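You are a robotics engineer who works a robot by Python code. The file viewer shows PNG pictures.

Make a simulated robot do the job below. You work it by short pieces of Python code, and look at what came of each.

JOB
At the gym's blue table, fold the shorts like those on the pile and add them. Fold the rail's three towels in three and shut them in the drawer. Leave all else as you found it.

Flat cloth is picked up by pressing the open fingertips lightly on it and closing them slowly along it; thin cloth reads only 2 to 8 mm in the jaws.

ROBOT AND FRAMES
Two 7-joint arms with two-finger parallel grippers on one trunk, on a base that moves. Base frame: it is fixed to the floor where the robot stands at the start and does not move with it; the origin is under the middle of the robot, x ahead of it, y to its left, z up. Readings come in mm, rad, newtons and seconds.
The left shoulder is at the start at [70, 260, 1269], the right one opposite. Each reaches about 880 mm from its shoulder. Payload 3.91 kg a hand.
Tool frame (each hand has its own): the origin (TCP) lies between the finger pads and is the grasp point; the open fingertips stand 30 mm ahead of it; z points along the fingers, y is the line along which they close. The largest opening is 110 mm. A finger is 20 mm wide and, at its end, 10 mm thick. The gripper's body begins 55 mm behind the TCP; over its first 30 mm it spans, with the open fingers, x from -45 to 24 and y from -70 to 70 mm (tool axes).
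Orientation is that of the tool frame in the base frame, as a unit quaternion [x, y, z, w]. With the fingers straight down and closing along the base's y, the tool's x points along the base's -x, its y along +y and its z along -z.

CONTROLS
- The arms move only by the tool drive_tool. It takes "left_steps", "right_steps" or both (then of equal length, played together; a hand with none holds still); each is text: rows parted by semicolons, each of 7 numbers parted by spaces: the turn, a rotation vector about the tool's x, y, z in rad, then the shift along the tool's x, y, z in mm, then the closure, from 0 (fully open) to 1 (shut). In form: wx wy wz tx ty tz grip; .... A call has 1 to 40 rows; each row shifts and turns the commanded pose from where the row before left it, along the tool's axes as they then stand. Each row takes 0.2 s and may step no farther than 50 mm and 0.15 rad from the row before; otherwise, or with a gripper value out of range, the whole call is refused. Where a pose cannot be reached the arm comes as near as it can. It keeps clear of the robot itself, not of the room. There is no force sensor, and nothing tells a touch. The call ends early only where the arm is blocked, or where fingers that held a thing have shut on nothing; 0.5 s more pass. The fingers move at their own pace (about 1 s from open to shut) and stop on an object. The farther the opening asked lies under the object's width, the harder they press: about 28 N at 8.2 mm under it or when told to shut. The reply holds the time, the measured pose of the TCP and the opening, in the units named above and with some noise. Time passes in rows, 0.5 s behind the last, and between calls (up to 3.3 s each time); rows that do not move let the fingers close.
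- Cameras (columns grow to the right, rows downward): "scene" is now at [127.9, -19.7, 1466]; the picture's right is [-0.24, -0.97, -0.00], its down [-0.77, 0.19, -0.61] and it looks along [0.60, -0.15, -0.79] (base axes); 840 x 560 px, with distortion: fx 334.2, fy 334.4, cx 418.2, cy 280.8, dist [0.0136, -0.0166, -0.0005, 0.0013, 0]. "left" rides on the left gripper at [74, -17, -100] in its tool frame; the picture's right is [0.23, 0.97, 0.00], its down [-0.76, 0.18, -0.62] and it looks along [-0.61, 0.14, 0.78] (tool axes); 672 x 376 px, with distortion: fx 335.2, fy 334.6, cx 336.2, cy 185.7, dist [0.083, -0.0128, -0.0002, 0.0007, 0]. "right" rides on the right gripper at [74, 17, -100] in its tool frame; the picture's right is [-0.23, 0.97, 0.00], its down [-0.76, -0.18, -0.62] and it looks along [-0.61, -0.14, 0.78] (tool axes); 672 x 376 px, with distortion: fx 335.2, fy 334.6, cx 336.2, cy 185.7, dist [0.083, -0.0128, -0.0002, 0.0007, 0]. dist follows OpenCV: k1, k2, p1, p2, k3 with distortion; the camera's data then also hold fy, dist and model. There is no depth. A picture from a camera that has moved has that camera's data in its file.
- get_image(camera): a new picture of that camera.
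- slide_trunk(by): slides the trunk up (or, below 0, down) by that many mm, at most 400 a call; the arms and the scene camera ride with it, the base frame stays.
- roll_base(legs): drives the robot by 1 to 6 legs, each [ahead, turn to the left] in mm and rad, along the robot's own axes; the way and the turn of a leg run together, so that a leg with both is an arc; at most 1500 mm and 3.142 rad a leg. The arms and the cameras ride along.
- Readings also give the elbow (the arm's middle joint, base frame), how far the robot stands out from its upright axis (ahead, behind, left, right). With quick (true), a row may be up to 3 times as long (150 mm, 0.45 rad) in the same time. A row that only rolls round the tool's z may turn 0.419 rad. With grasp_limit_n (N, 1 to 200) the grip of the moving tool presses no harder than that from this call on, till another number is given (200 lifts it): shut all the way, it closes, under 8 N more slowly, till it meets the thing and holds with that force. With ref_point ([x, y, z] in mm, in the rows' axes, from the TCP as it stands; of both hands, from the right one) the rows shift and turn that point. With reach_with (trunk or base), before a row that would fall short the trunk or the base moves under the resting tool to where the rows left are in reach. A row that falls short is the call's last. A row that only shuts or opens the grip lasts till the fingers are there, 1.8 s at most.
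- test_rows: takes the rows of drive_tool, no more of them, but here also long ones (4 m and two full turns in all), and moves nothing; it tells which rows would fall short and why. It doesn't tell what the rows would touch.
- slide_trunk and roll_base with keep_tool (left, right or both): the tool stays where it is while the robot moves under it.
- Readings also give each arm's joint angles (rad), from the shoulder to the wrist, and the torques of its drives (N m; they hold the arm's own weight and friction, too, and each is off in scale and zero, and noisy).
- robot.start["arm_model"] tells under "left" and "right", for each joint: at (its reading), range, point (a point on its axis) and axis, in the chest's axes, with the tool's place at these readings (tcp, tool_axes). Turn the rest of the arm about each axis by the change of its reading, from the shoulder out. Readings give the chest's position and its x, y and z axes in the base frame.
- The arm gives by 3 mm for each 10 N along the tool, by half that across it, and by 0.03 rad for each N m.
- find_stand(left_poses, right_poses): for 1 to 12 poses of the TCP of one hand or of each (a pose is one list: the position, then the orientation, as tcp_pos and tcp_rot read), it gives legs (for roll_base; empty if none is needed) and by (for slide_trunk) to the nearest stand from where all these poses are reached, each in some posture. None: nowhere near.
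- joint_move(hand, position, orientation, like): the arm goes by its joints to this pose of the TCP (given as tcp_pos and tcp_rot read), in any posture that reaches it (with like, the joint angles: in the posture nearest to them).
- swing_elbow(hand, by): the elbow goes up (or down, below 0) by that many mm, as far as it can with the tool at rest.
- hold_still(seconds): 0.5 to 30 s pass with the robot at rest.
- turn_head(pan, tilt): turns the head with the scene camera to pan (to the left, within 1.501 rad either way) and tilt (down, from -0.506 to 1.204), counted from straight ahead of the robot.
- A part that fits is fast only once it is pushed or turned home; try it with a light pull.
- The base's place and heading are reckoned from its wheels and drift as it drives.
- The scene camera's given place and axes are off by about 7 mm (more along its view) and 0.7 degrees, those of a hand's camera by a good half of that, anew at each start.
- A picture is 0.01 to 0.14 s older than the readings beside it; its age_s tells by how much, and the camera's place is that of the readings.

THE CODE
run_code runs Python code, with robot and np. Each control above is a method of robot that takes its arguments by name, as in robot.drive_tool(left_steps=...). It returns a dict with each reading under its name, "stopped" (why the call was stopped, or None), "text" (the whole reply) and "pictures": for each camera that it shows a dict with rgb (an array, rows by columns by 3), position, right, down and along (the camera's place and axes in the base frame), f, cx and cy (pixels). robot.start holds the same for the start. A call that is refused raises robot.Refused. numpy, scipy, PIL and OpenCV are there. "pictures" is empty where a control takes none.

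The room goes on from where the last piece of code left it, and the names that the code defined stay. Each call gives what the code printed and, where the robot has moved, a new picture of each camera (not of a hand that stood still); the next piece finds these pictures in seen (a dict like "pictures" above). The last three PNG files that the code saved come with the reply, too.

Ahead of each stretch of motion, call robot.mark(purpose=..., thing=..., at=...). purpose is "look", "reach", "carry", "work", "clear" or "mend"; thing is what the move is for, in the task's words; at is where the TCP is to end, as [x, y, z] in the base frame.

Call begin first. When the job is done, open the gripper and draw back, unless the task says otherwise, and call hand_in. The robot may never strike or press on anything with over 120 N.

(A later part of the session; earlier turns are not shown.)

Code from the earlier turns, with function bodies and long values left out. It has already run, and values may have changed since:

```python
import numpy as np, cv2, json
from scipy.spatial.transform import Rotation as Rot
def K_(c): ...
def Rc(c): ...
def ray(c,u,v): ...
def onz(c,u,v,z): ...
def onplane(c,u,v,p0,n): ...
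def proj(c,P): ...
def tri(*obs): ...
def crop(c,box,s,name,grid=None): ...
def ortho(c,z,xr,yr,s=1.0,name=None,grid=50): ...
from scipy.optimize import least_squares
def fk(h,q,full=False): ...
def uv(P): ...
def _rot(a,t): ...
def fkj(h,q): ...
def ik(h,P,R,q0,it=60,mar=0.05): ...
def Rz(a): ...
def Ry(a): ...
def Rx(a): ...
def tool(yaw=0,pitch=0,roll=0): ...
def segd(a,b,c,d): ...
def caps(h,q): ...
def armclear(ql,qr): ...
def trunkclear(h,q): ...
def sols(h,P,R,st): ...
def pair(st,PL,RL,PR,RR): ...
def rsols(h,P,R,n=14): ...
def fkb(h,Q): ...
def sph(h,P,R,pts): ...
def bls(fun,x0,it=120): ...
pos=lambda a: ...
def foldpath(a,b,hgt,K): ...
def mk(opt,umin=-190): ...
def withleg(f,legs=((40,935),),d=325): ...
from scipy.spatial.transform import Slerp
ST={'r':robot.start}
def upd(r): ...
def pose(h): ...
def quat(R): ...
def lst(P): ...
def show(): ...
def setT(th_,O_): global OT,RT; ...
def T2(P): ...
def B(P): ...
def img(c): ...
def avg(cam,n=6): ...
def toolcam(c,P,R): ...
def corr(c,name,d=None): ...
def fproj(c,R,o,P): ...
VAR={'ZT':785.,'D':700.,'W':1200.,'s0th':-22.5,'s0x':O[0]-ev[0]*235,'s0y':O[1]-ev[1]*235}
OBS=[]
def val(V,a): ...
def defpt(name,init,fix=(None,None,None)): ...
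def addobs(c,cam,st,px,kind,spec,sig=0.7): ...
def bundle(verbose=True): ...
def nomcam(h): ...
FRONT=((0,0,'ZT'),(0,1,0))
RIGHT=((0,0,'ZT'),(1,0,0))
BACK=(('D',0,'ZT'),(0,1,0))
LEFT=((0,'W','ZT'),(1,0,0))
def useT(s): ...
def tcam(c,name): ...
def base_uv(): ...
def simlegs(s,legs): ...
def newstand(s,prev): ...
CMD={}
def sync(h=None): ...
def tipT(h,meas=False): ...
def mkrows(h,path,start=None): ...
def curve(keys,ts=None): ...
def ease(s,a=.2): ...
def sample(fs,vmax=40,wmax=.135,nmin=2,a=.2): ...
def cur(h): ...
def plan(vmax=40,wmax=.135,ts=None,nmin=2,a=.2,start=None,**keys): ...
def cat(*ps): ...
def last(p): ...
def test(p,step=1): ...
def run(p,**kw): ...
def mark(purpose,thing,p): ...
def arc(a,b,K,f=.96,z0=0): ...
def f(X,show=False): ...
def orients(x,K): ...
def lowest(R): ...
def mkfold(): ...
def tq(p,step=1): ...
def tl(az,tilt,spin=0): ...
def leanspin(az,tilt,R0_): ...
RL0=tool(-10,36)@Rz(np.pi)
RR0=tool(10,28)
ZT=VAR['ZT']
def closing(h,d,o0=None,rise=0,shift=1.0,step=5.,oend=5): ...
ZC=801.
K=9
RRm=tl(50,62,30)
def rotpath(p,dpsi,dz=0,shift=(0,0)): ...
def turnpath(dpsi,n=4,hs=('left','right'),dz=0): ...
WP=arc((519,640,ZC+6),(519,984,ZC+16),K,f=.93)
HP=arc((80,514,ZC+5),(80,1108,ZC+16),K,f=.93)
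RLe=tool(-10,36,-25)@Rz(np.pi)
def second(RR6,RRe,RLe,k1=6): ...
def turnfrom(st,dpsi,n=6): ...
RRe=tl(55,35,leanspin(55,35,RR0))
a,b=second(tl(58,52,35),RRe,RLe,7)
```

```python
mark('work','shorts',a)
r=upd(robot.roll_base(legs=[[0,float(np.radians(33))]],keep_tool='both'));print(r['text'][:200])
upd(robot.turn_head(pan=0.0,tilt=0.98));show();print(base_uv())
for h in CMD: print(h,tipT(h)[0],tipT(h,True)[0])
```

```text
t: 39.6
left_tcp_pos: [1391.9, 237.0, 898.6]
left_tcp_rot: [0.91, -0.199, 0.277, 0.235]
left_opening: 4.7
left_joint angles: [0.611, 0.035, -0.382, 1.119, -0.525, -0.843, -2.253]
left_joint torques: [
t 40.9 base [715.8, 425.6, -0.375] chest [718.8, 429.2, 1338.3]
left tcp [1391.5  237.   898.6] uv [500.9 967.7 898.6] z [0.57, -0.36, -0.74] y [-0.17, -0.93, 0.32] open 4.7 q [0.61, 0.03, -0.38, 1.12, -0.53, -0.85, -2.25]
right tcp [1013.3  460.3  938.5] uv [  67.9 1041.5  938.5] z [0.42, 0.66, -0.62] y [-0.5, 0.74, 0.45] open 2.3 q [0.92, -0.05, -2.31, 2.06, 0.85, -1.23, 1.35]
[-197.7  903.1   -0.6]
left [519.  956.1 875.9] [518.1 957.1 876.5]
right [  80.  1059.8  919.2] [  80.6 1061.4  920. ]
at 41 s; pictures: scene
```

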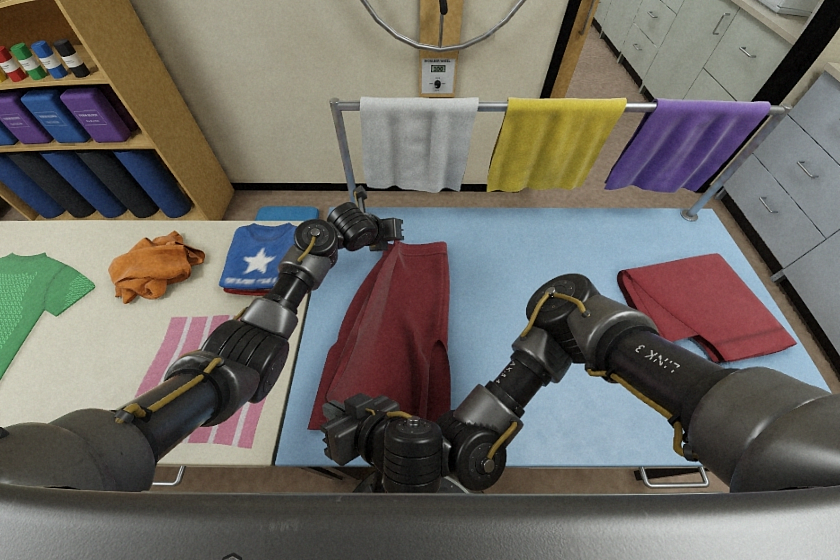

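```python
from scipy.ndimage import map_coordinates, gaussian_filter1d
def base_uv():
    r=ST['r'];p=T2(r['chest position']);a=np.array(r['chest axes'][0]);a=a@RT;return np.array([p[0],p[1],np.degrees(np.arctan2(a[1],a[0]))])
def edgepts(c,rng_=12):
    C=tcam(c,'scene');im=c['rgb'].astype(float);D,W=VAR['D'],VAR['W'];out=[]
    for spec,pts,nrm in((FRONT,[(0,v) for v in np.arange(20,W,30)],(-1,0)),(BACK,[(D,v) for v in np.arange(20,W,30)],(1,0)),(RIGHT,[(u,0) for u in np.arange(20,D,30)],(0,-1)),(LEFT,[(u,W) for u in np.arange(20,D,30)],(0,1))):
        for u,v in pts:
            P=np.array([u,v,VAR['ZT']]);q=(P-C['position'])@Rc(C)
            if q[2]<50 or np.hypot(q[0],q[1])>1.5*q[2]: continue
            a,b,d=proj(C,[P,P+[nrm[1]*5,nrm[0]*5,0],P+[nrm[0]*5,nrm[1]*5,0]]);t=(b-a)/np.linalg.norm(b-a);n=np.array([-t[1],t[0]]);n*=np.sign(n@(d-a))
            if not(15<a[0]<825 and 15<a[1]<545): continue
            s=np.arange(-rng_,rng_+.1,.25);X=a[None,None]+s[:,None,None]*n+np.arange(-2,3)[None,:,None]*t
            pr=np.stack([map_coordinates(im[...,k],[X[...,1],X[...,0]],order=1).mean(1) for k in range(3)],1)
            blue=(pr[:,2]-pr[:,0]>22)&(pr[:,2]>110)&(pr[:,1]-pr[:,0]>12)
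            if not blue[:8].all() or blue[-8:].any(): continue
            k=np.argmin(blue);g=gaussian_filter1d(pr[:,2],2,order=1);lo=max(k-8,0);j=lo+np.argmin(g[lo:k+8])
            if g[j]>-1.0: continue
            out.append((spec,a+s[j]*n))
    return out
def register(c,s,prev,add=True):
    keep=len(OBS)
    if s+'th' not in VAR: newstand(s,prev)
    for it in range(3):
        useT(s);E=edgepts(c,14 if it==0 else 7);cc=corr(c,'scene');R=Rc(cc);o=cc['position']
        N=[np.r_[cv2.undistortPoints(np.array([[p]],float),K_(c),np.array(c['dist'],float))[0,0],1] for _,p in E]
        x0=np.array([VAR[s+a] for a in('th','x','y')])
        def res(x):
            Rt=Rz(np.radians(x[0]));out=[]
            for (sp,p),nn in zip(E,N):
                A=Rt@np.array([val(VAR,a) for a in sp[0]],float)+[x[1],x[2],0];n=np.cross(A-o,Rt@np.array(sp[1],float))@R;out.append(n@nn/np.hypot(n[0],n[1])*335)
            return np.r_[out,(x-x0)/[3,60,60]]
        sol=least_squares(res,x0,loss='cauchy',f_scale=.7)
        for a,x in zip(('th','x','y'),sol.x): VAR[s+a]=x
    useT(s);r=sol.fun[:-3]
    print('reg',s,sol.x.round(2).tolist(),{n:(int(sum(e[0] is sp for e in E)),round(float(np.median([x for e,x in zip(E,r) if e[0] is sp] or [0])),2)) for n,sp in(('F',FRONT),('B',BACK),('R',RIGHT),('L',LEFT))},'base',base_uv())
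    if add:
        for (sp,p),x in list(zip(E,r))[::4]:
            if abs(x)<1.5: addobs(c,'scene',s,p,'line',sp,.8)
S7=avg('scene',4);register(S7,'s3','s2');sync()
L7=avg('left',2);R7=avg('right',2)
ortho(tcam(S7,'scene'),ZT+4,(-30,720),(700,1250),1.5,'o.png',50)
crop(L7,(150,40,550,280),3,'a.png',20)
for h in CMD: print(h,tipT(h,True)[0])
```

```text
reg s3 [-21.48, 571.5, -485.55] {'F': (14, -0.13), 'B': (32, 0.25), 'R': (15, 0.51), 'L': (13, -0.26)} base [-197.8  905.2   -0.1]
left [515.8 962.1 876.5]
right [  77.3 1062.   920. ]
at 41 s; pictures: o.png, a.png
```

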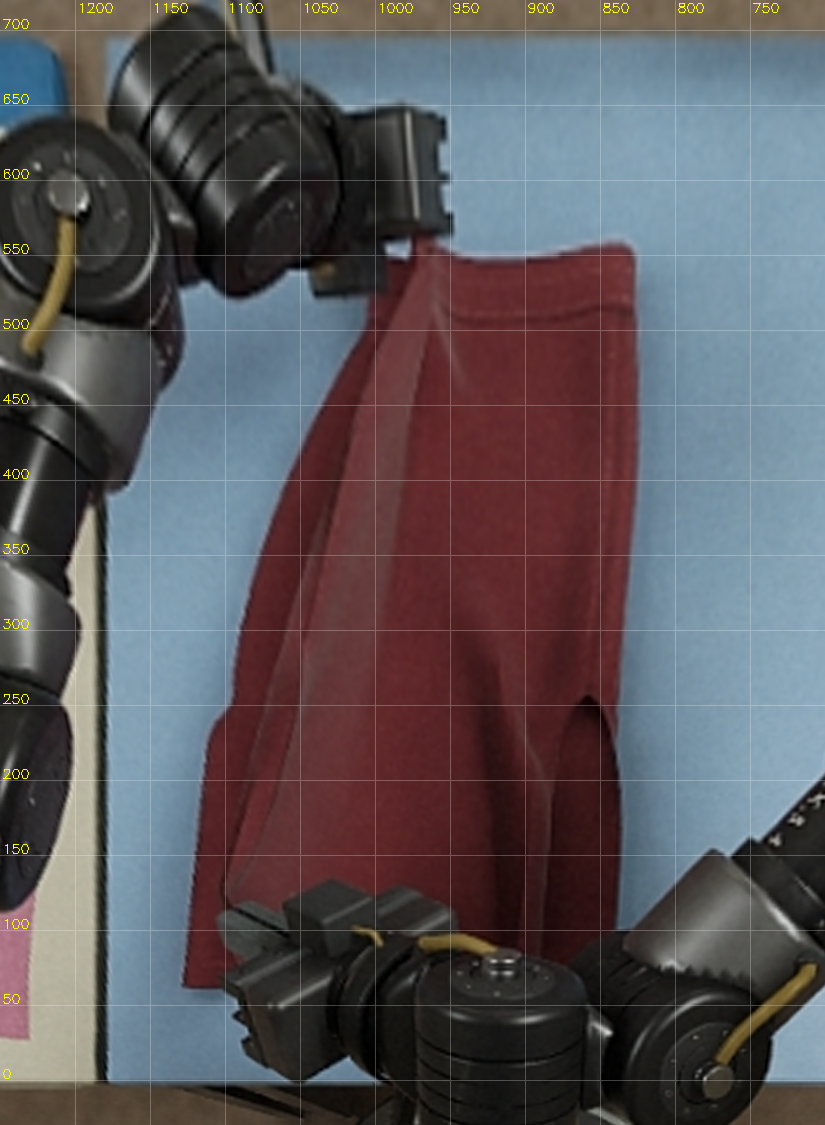

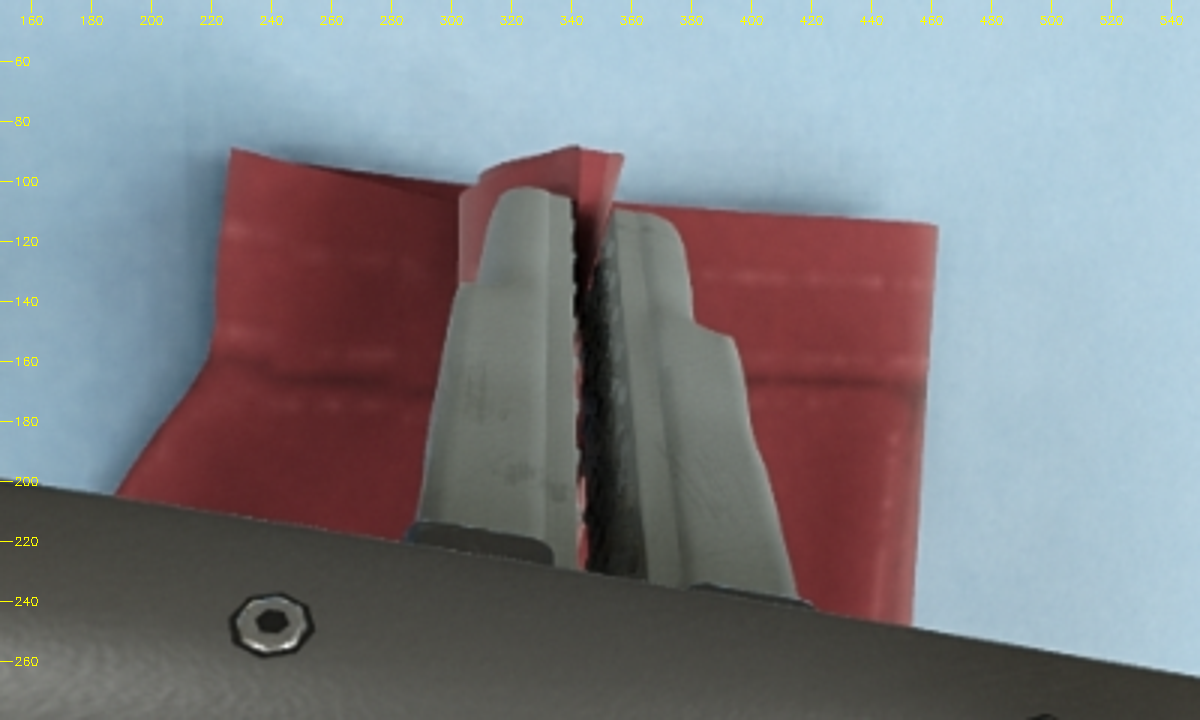

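```python
RRa=tl(56,38,leanspin(56,38,RR0))
p=plan(left=[(np.array([519,950,ZC+32]),RLe,0)],right=[(np.array([80,1070,ZC+42]),RRa,0)],vmax=22)
t=tq(p);print(t)
if t.startswith('ok'):
    mark('work','shorts',p);run(p)
    S8=avg('scene',3);ortho(tcam(S8,'scene'),ZT+12,(-30,720),(700,1250),1.5,'o.png',50)
```

```text
ok /5
left tip [518.2 949.8 832.7] err [-0.8 -0.2 -0.3] rot err 0.004 open 4.6 q [0.62, 0.01, -0.38, 0.91, -0.48, -0.6, -2.3] elbow [ 114.5 1157.9 1047. ]
right tip [  80.5 1068.9  843. ] err [ 0.5 -1.1 -0. ] rot err 0.004 open 2.3 q [0.46, 0.07, -1.63, 1.84, -0.02, -1.23, 1.67] elbow [ 37.2 647.1 997. ]
rows 5 t 42.4 chest z 1338.8
at 42 s; pictures: scene, right, left, o.png
```

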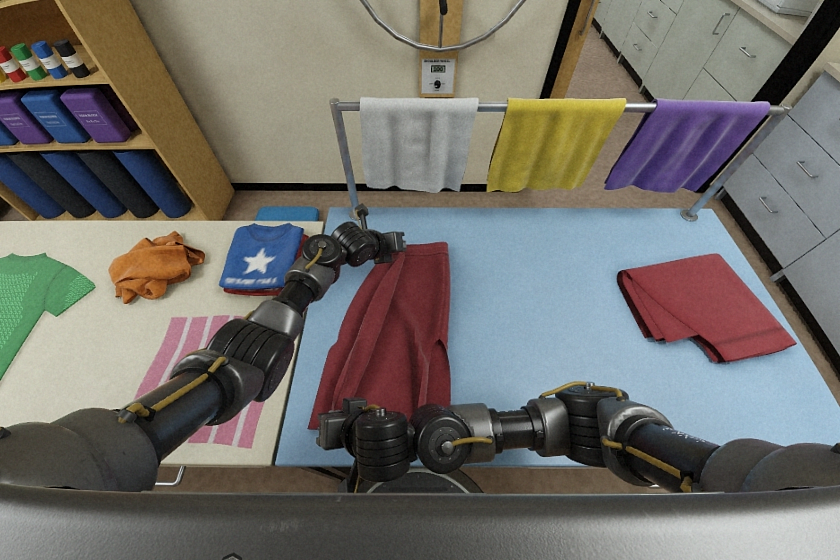

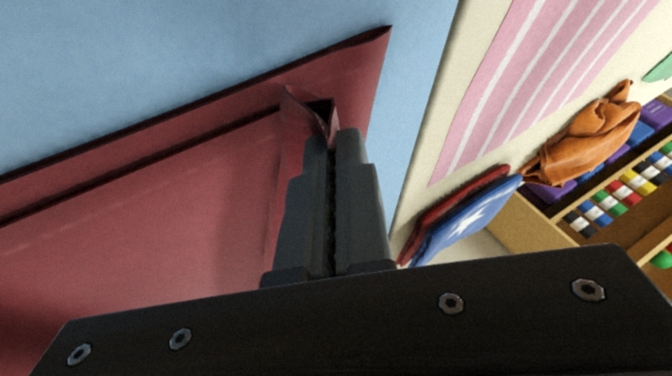

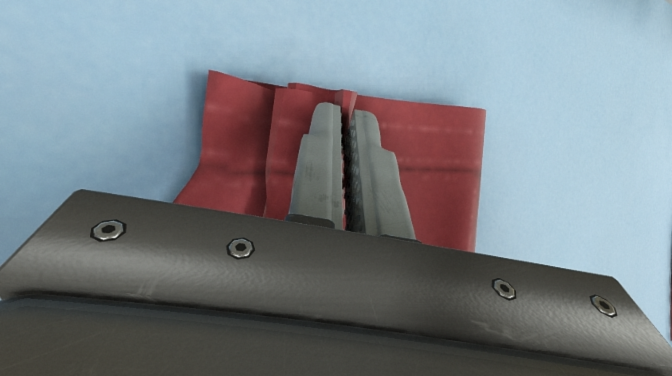

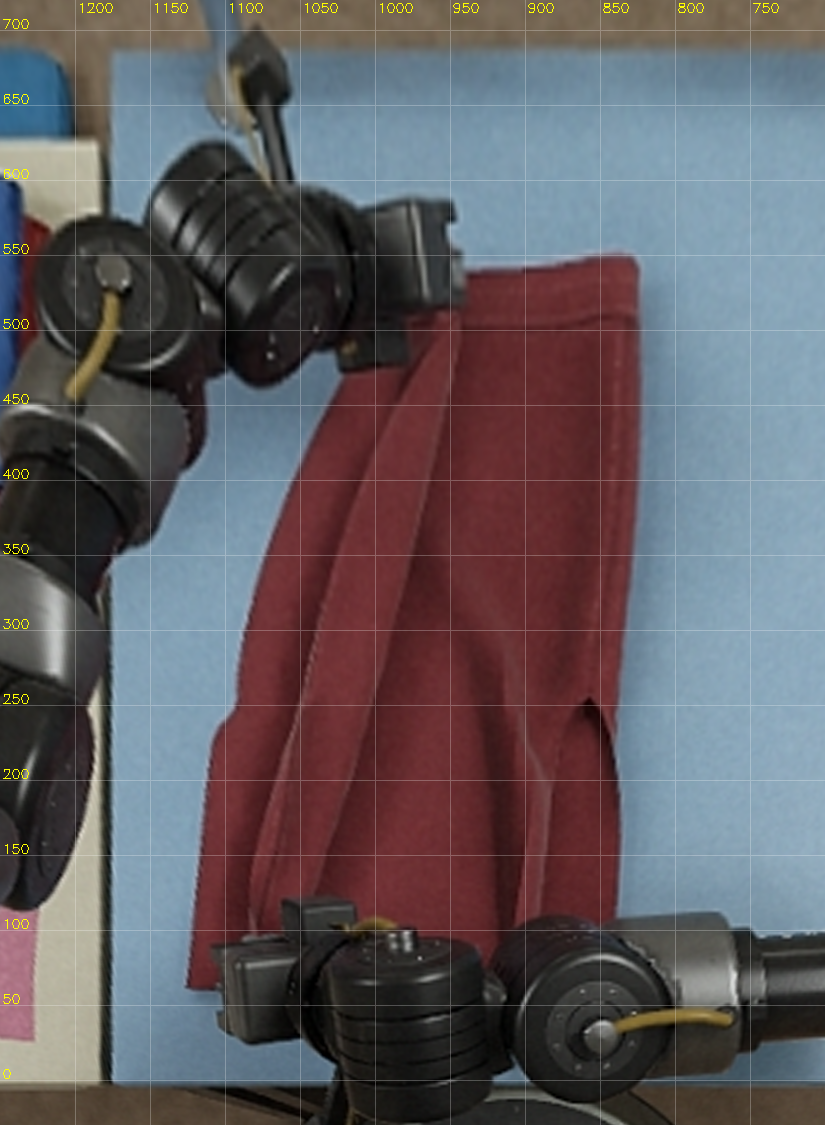

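```python
S8=avg('scene',8);L8=avg('left',4);R8=avg('right',4)
def gam(c,g=.6):
    a=dict(c);a['rgb']=(255*(c['rgb']/255.)**g).astype(np.uint8);return a
def red(c,lo=50,hi=150):
    a=dict(c);x=np.clip((c['rgb'][...,0].astype(float)-lo)/(hi-lo),0,1)*255;a['rgb']=np.repeat(x[...,None],3,2).astype(np.uint8);return a
crop(red(S8,50,135),(300,230,470,440),6,'a.png',10);crop(gam(R8),(0,0,420,376),3,'b.png',20);crop(gam(L8),(160,50,500,270),4,'c.png',20)
```

```text
at 42 s; pictures: a.png, b.png, c.png
```

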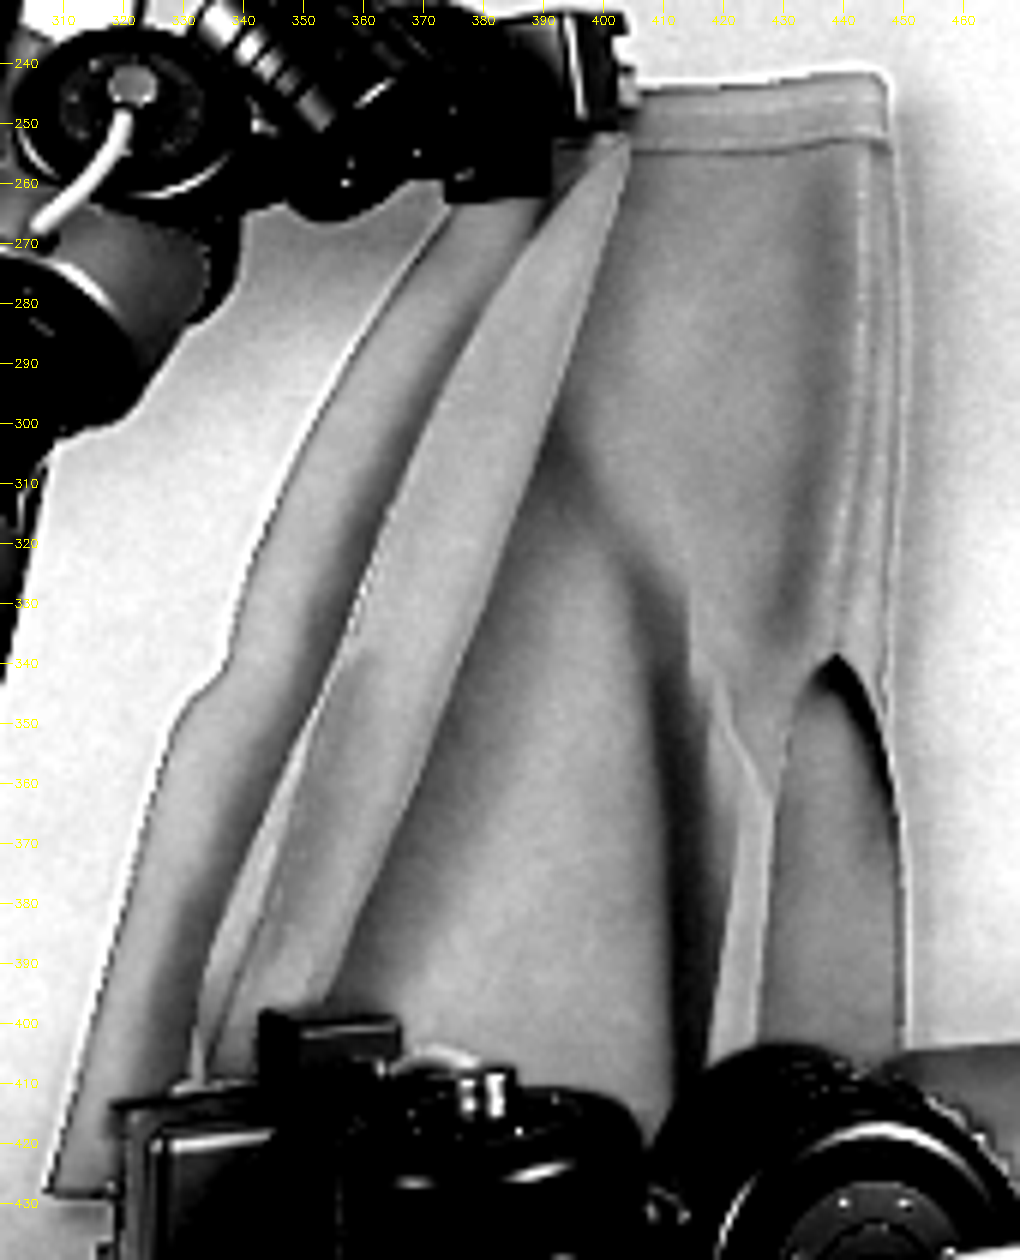

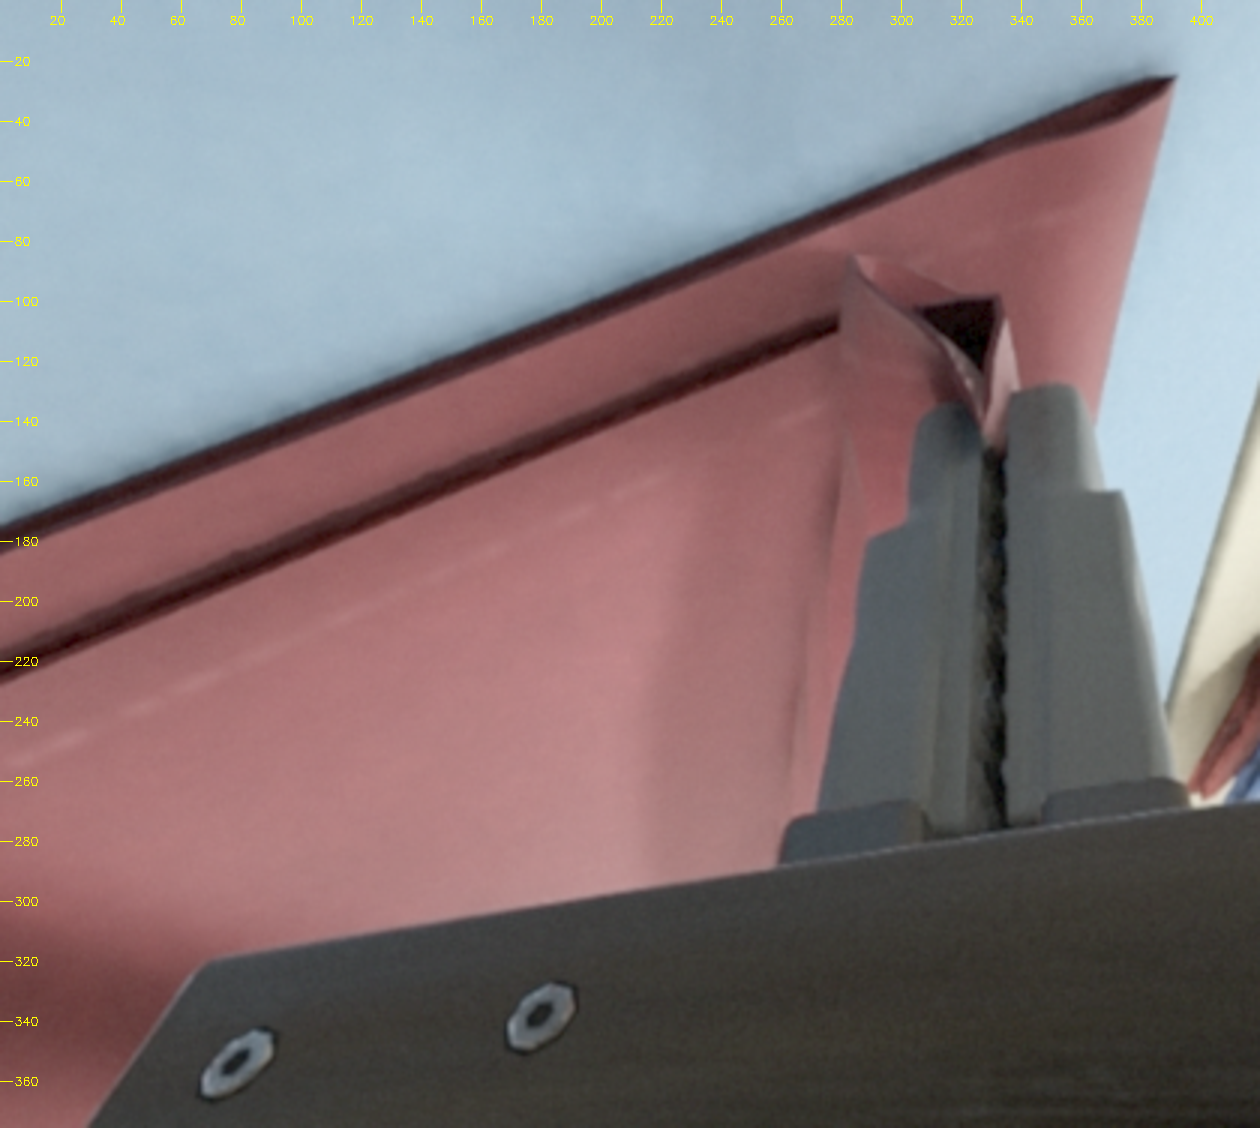

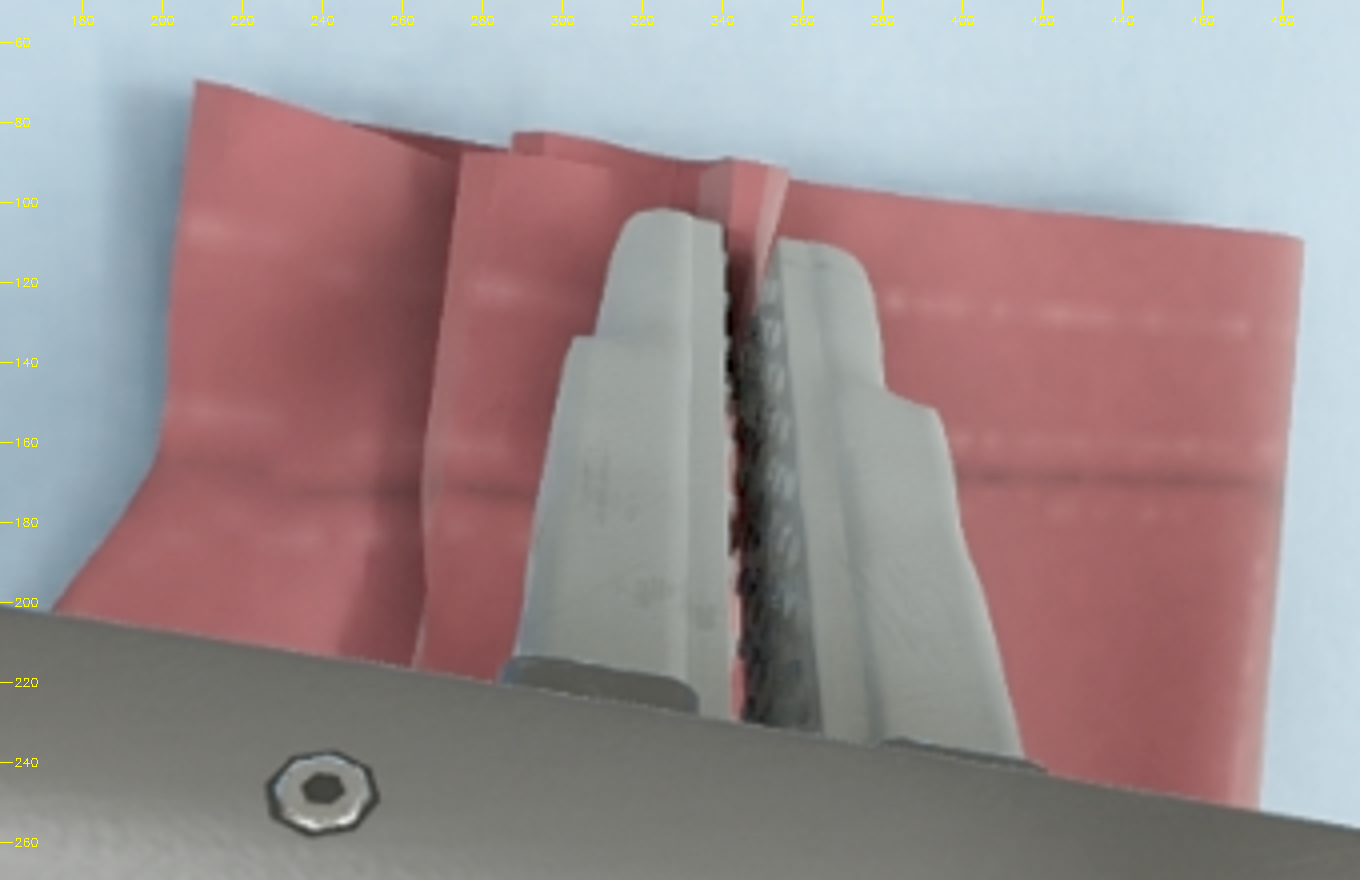

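```python
RLv=tool(-14,38)@Rz(np.pi)
def mend(Rap,hv=832,hz=296,Rmid=None):
    sl=Slerp([0,1],Rot.from_matrix([RRa,Rap]));s2=Slerp([0,1],Rot.from_matrix([RLe,RLv]))
    up=plan(left=[(np.array([519,885,ZC+100]),s2(.5).as_matrix(),0),(np.array([519,808,ZC+170]),RLv,0)],right=[(np.array([78,955,ZC+168]),sl(.4).as_matrix(),0),(np.array([74,hv,ZC+hz]),Rap,0)],vmax=36)
    return up
for az in (40,70,90,110,130):
    for tilt in (15,30,45,60):
        Rap=tl(az,tilt,leanspin(az,tilt,RR0));up=mend(Rap)
        print(az,tilt,tq(up)[:140])
```

```text
40 15 right hand would fall short: row 8, 9, 10, 11, 12, 13 (row 8: joint 6 at its end (1 is at the shoulder); short by 22.0 mm and 0.035 rad; the
40 30 right hand would fall short: row 8, 9, 10, 11, 12, 13 (row 8: joint 4 at its end (1 is at the shoulder); short by 13.0 mm and 0.0 rad; the l
40 45 right hand would fall short: row 8, 9, 10, 11, 12, 13 (row 8: joint 4 at its end (1 is at the shoulder); short by 21.0 mm and 0.017 rad; the
40 60 right hand would fall short: row 8, 9, 10, 11, 12, 13 (row 8: the arm would meet the robot's body; short by 30.0 mm and 0.035 rad; the last 
70 15 right hand would fall short: row 8, 9, 10, 11, 12, 13 (row 8: joint 4, 6 at its end (1 is at the shoulder); short by 5.0 mm and 0.0 rad; the
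70 30 right hand would fall short: row 8, 9, 10, 11, 12, 13 (row 8: the arm would meet the robot's body; short by 20.0 mm and 0.017 rad; the last 
70 45 right hand would fall short: row 8, 9, 10, 11, 12, 13 (row 8: the arm would meet the robot's body; short by 32.0 mm and 0.017 rad; the last 
70 60 right hand would fall short: row 8, 9, 10, 11, 12, 13 (row 8: joint 4 at its end (1 is at the shoulder); short by 21.0 mm and 0.035 rad; the
90 15 right hand would fall short: row 8, 9, 10, 11, 12, 13 (row 8: joint 4, 6 at its end (1 is at the shoulder); short by 5.0 mm and 0.0 rad; the
90 30 right hand would fall short: row 8, 9, 10, 11, 12, 13 (row 8: joint 4, 6 at its end (1 is at the shoulder); short by 6.0 mm and 0.0 rad; the
90 45 right hand would fall short: row 7, 8, 9, 10, 11, 12, 13 (row 7: the arm would meet the robot's body; short by 15.0 mm and 0.017 rad; the la
90 60 right hand would fall short: row 8, 9, 10, 11, 12, 13 (row 8: joint 4 at its end (1 is at the shoulder); short by 7.0 mm and 0.017 rad; the 
110 15 right hand would fall short: row 8, 9, 10, 11, 12, 13 (row 8: joint 4, 5, 6 at its end (1 is at the shoulder); short by 12.0 mm and 0.017 ra
110 30 right hand would fall short: row 8, 9, 10, 11, 12, 13 (row 8: joint 4, 6 at its end (1 is at the shoulder); short by 4.0 mm and 0.0 rad; the
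110 45 right hand would fall short: row 5, 6, 7, 8, 13 (row 5: joint 5, 7 at its end (1 is at the shoulder); short by 7.0 mm and 0.0 rad; the last 
110 60 ok /13
130 15 right hand would fall short: row 7, 8, 9, 10, 11, 12 (row 7: joint 6 at its end (1 is at the shoulder); short by 11.0 mm and 0.017 rad; anot
130 30 right hand would fall short: row 7, 8, 9, 10, 11, 12 (row 7: joint 6 at its end (1 is at the shoulder); short by 10.0 mm and 0.017 rad; anot
130 45 right hand would fall short: row 5, 6, 7, 8, 9, 10 (row 5: joint 5, 7 at its end (1 is at the shoulder); short by 12.0 mm and 0.017 rad; ano
130 60 ok /13
at 42 s; pictures: scene
```

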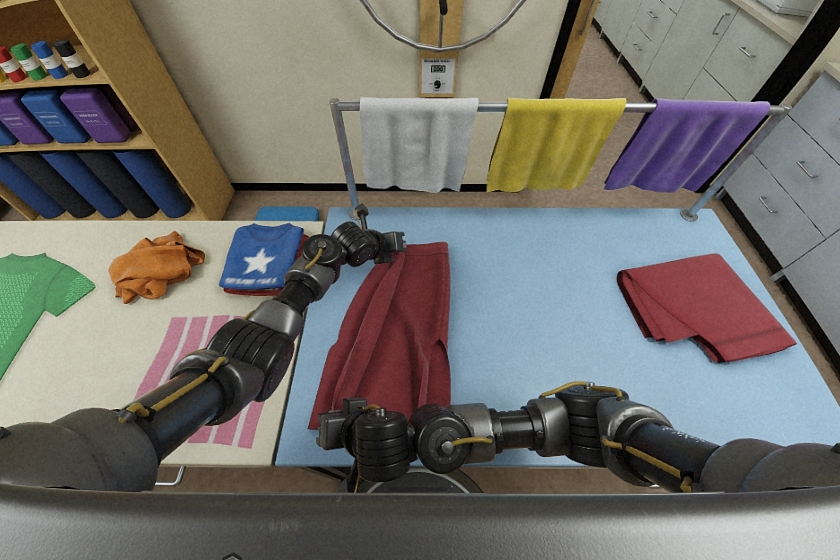

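```python
C=tcam(R8,'right');print([onz(C,a,b,ZT+12) for a,b in((0,225),(140,168),(275,108))],[onz(C,a,b,ZT+6) for a,b in((0,178),(391,25))])
def descent(st,Rap,Re,mid=.5):
    sl=Slerp([0,1],Rot.from_matrix([Rap,Re]));s2=Slerp([0,1],Rot.from_matrix([RLv,RLe]))
    fr=[.12,.35,.6,.82,1];hv=[846,922,1000,1062,1104];wv=[818,860,905,942,966]
    hz=[1136-v-(12 if i==0 else 4) for i,v in enumerate(hv)];wz=[996-v-(14 if i==0 else 4) for i,v in enumerate(wv)];hz[-1]=24;wz[-1]=22
    return plan(start=st,ts=[0]+fr,left=[(np.array([520,v,ZC+z]),s2(f).as_matrix(),0) for f,v,z in zip(fr,wv,wz)],right=[(np.array([72,v,ZC+z]),sl(max(0,(f-mid)/(1-mid))).as_matrix(),0) for f,v,z in zip(fr,hv,hz)],vmax=30)
for az,tilt in ((100,60),(110,60),(110,66),(120,55)):
    Rap=tl(az,tilt,leanspin(az,tilt,RR0));up=mend(Rap,828,300)
    for e in ((60,42),(75,45),(90,45)):
        Re=tl(*e,leanspin(*e,RR0));dn=descent(last(up),Rap,Re,.2)
        print(az,tilt,e,len(up['left']),len(dn['left']),tq(cat(up,dn))[:150])
```

```text
[array([ 76.3, 948.8, 807.2]), array([ 77.8, 995.5, 807.2]), array([  77.9, 1057.6,  807.2])] [array([ 62.5, 959.7, 801.2]), array([  66.2, 1128.8,  801.2])]
100 60 (60, 42) 13 21 right hand would fall short: row 9, 10, 11, 12 (row 9: joint 4 at its end (1 is at the shoulder); short by 13.0 mm and 0.017 rad; another posture of t
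100 60 (75, 45) 13 21 right hand would fall short: row 9, 10, 11, 12 (row 9: joint 4 at its end (1 is at the shoulder); short by 13.0 mm and 0.017 rad; another posture of t
100 60 (90, 45) 13 21 right hand would fall short: row 9, 10, 11, 12 (row 9: joint 4 at its end (1 is at the shoulder); short by 13.0 mm and 0.017 rad; another posture of t
110 60 (60, 42) 13 21 ok /34
110 60 (75, 45) 13 21 ok /34
110 60 (90, 45) 13 21 ok /34
110 66 (60, 42) 13 21 ok /34
110 66 (75, 45) 13 21 ok /34
110 66 (90, 45) 13 21 ok /34
120 55 (60, 42) 13 21 ok /34
120 55 (75, 45) 13 21 ok /34
120 55 (90, 45) 13 21 ok /34
at 42 s; pictures: scene
```

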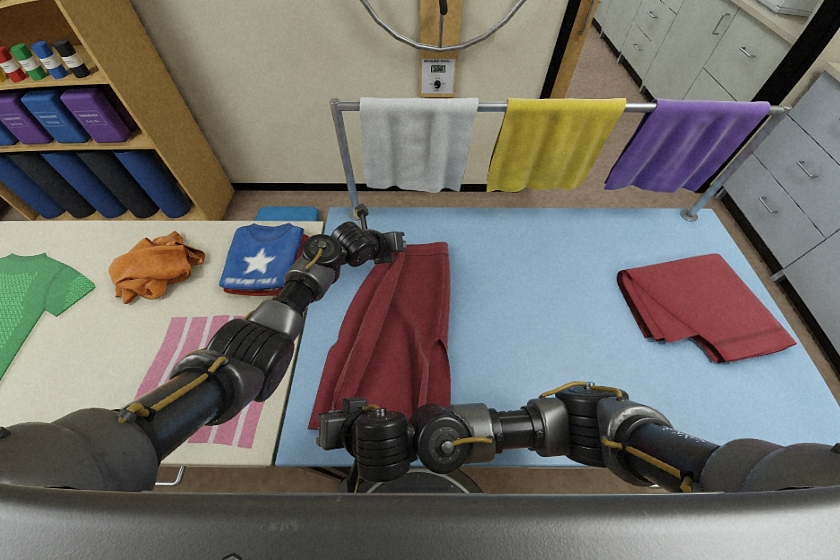

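```python
Rap=tl(112,62,leanspin(112,62,RR0));up=mend(Rap,828,300);t=tq(up);print(t,Rap.round(2).tolist())
if t.startswith('ok'):
    mark('mend','shorts',up);run(up);upd(robot.hold_still(seconds=.5))
    S9=avg('scene',4);ortho(tcam(S9,'scene'),ZT+8,(-30,720),(700,1250),1.5,'o.png',50)
```

```text
ok /13 [[-0.93, -0.18, -0.33], [-0.37, 0.44, 0.82], [-0.0, 0.88, -0.47]]
left tip [518.3 806.9 972.2] err [-0.7 -1.1  1.2] rot err 0.005 open 4.5 q [0.88, -0.23, -0.76, 0.96, -0.27, -1.17, -2.29] elbow [ 168.  1057.5 1126. ]
right tip [  77.5  825.3 1101.3] err [ 3.5 -2.7  0.3] rot err 0.006 open 2.3 q [0.82, 0.86, -0.91, 2.44, -1.01, 0.28, 2.66] elbow [  78.3  373.1 1172. ]
rows 13 t 45.8 chest z 1338.4
at 48 s; pictures: scene, right, left, o.png
```

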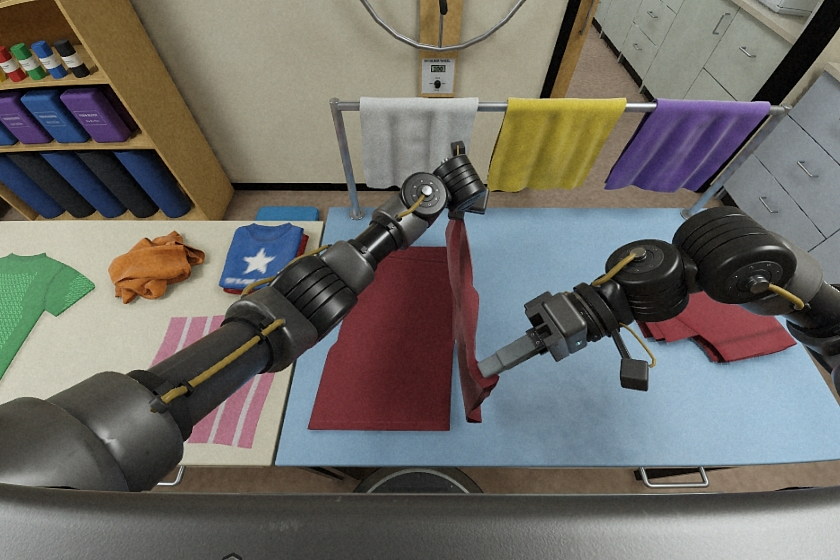

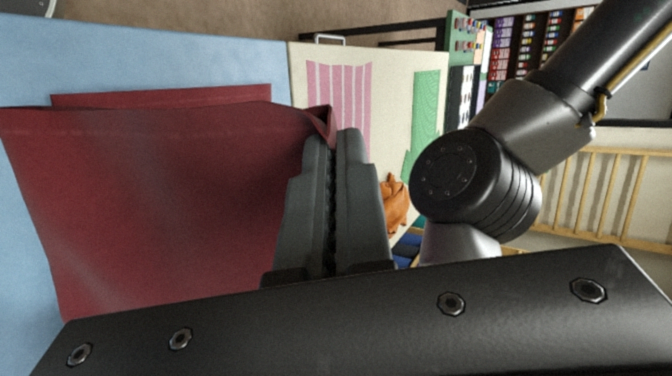

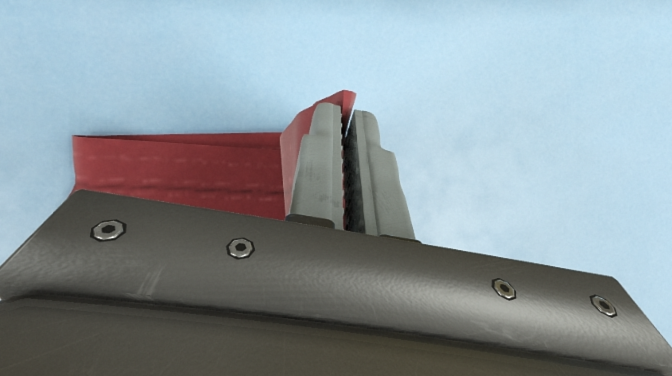

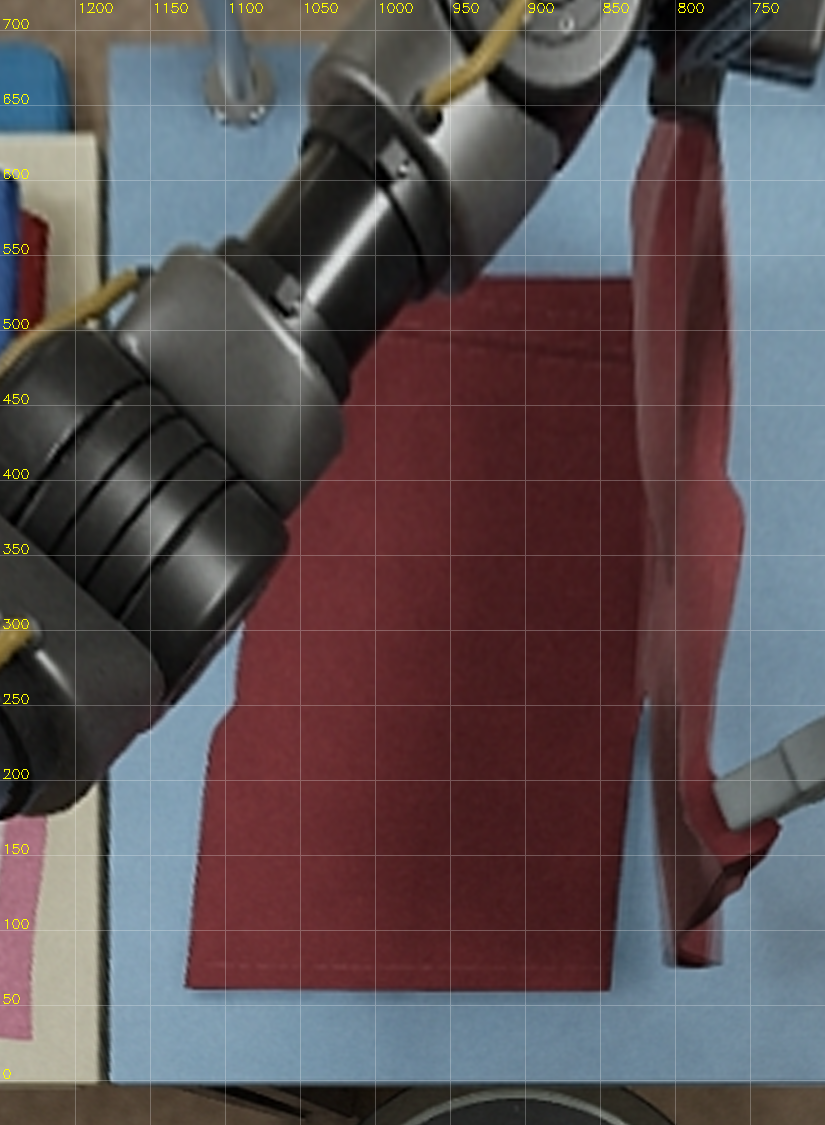

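```python
Re=tl(62,42,leanspin(62,42,RR0));RLe2=tool(-10,36,-32)@Rz(np.pi)
sl=Slerp([0,1],Rot.from_matrix([Rap,Re]));s2=Slerp([0,1],Rot.from_matrix([RLv,RLe2]))
fr=np.array([.08,.19,.44,.68,.87,1]);hv=[846,873,944,1012,1068,1106];hz=[291,268,197,127,66,24];wv=[809,818,858,902,942,968];wz=[160,147,113,78,46,22]
kl=[(np.array([520,v,ZC+z]),s2(f).as_matrix(),0) for f,v,z in zip(fr,wv,wz)];kr=[(np.array([u,v,ZC+z]),sl(max(0,(f-.2)/.8)).as_matrix(),0) for f,u,v,z in zip(fr,(72,70,70,71,72,73),hv,hz)]
d1=plan(ts=[0,*fr[:3]],left=kl[:3],right=kr[:3],vmax=24);d2=plan(start=last(d1),ts=fr[2:]-fr[2],left=kl[3:],right=kr[3:],vmax=28)
t=tq(cat(d1,d2));print(t)
if t.startswith('ok'):
    mark('work','shorts',d2);run(d1)
    S9=avg('scene',4);ortho(tcam(S9,'scene'),ZT+12,(-30,720),(700,1250),1.5,'o.png',50)
```

```text
ok /22
left tip [518.9 858.  914.9] err [-1.1  0.   0.9] rot err 0.008 open 4.5 q [0.72, -0.12, -0.57, 1.04, -0.36, -0.94, -2.28] elbow [ 138.9 1104.1 1075. ]
right tip [ 73.1 941.4 999. ] err [ 3.1 -2.6  1. ] rot err 0.009 open 2.3 q [0.67, 0.49, -1.12, 2.33, -1.05, -0.37, 2.58] elbow [  97.7  490.4 1076. ]
rows 10 t 49.9 chest z 1338.4
at 50 s; pictures: scene, right, left, o.png
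```

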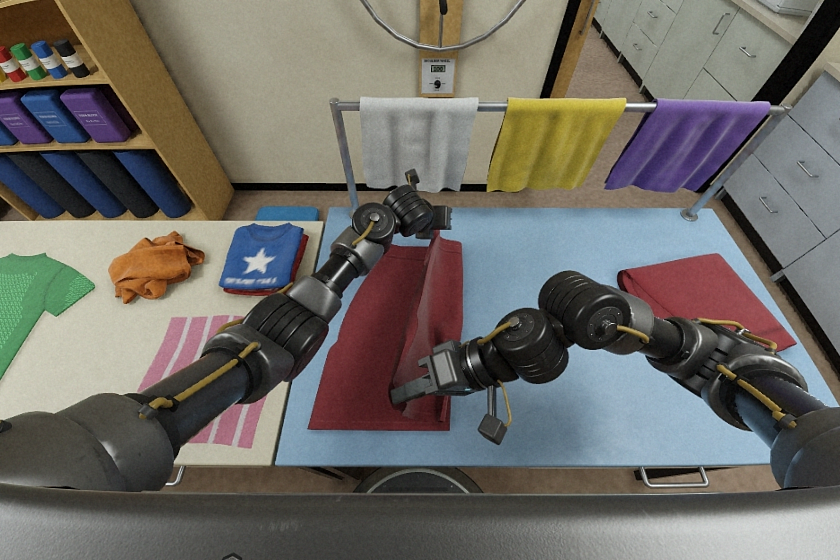

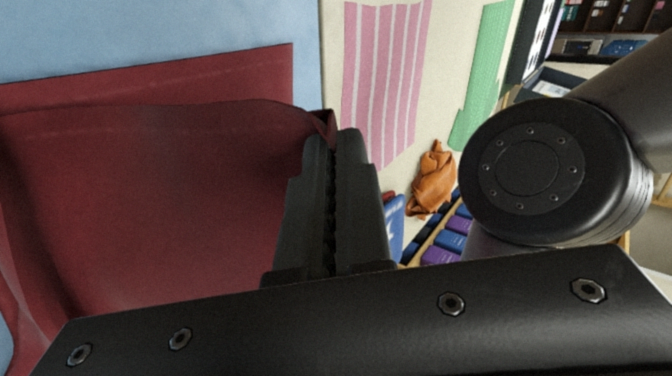

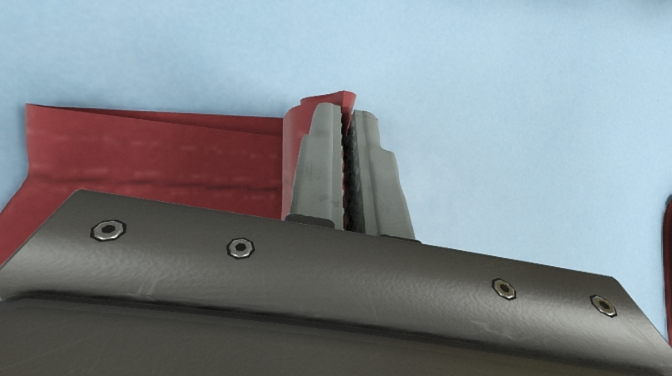

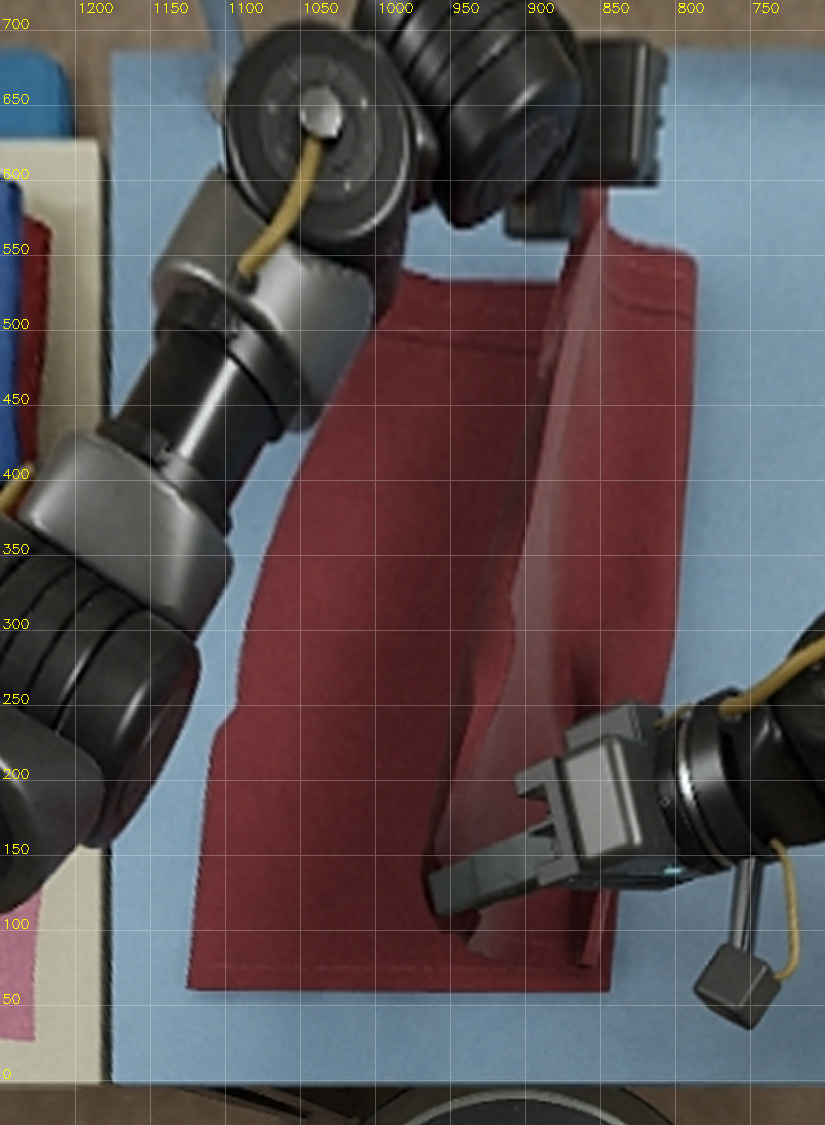

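```python
fr2=[.68,.87,1]
kl=[(np.array([520,v,ZC+z]),s2(f).as_matrix(),0) for f,v,z in zip(fr2,(908,944,960),(88,52,27))];kr=[(np.array([u,v,ZC+z]),sl(max(0,(f-.2)/.8)).as_matrix(),0) for f,u,v,z in zip(fr2,(68,68,68),(1006,1057,1088),(124,63,27))]
d2=plan(ts=fr[2:]-fr[2],left=kl,right=kr,vmax=28)
t=tq(d2);print(t)
if t.startswith('ok'):
    mark('work','shorts',d2);run(d2)
    S9=avg('scene',4);ortho(tcam(S9,'scene'),ZT+12,(-30,720),(700,1250),1.5,'o.png',50)
```

```text
ok /11
left tip [519.1 959.6 828. ] err [-0.9 -0.4  0. ] rot err 0.006 open 4.4 q [0.62, 0.02, -0.29, 0.84, -0.57, -0.47, -2.3] elbow [ 116.  1164.9 1047. ]
right tip [  72.2 1086.3  829. ] err [ 4.2 -1.7  1. ] rot err 0.010 open 2.3 q [0.35, 0.08, -1.6, 1.78, 0.13, -1.06, 1.51] elbow [  1.5 644.9 982. ]
rows 11 t 52.6 chest z 1338.5
at 53 s; pictures: scene, right, left, o.png
```

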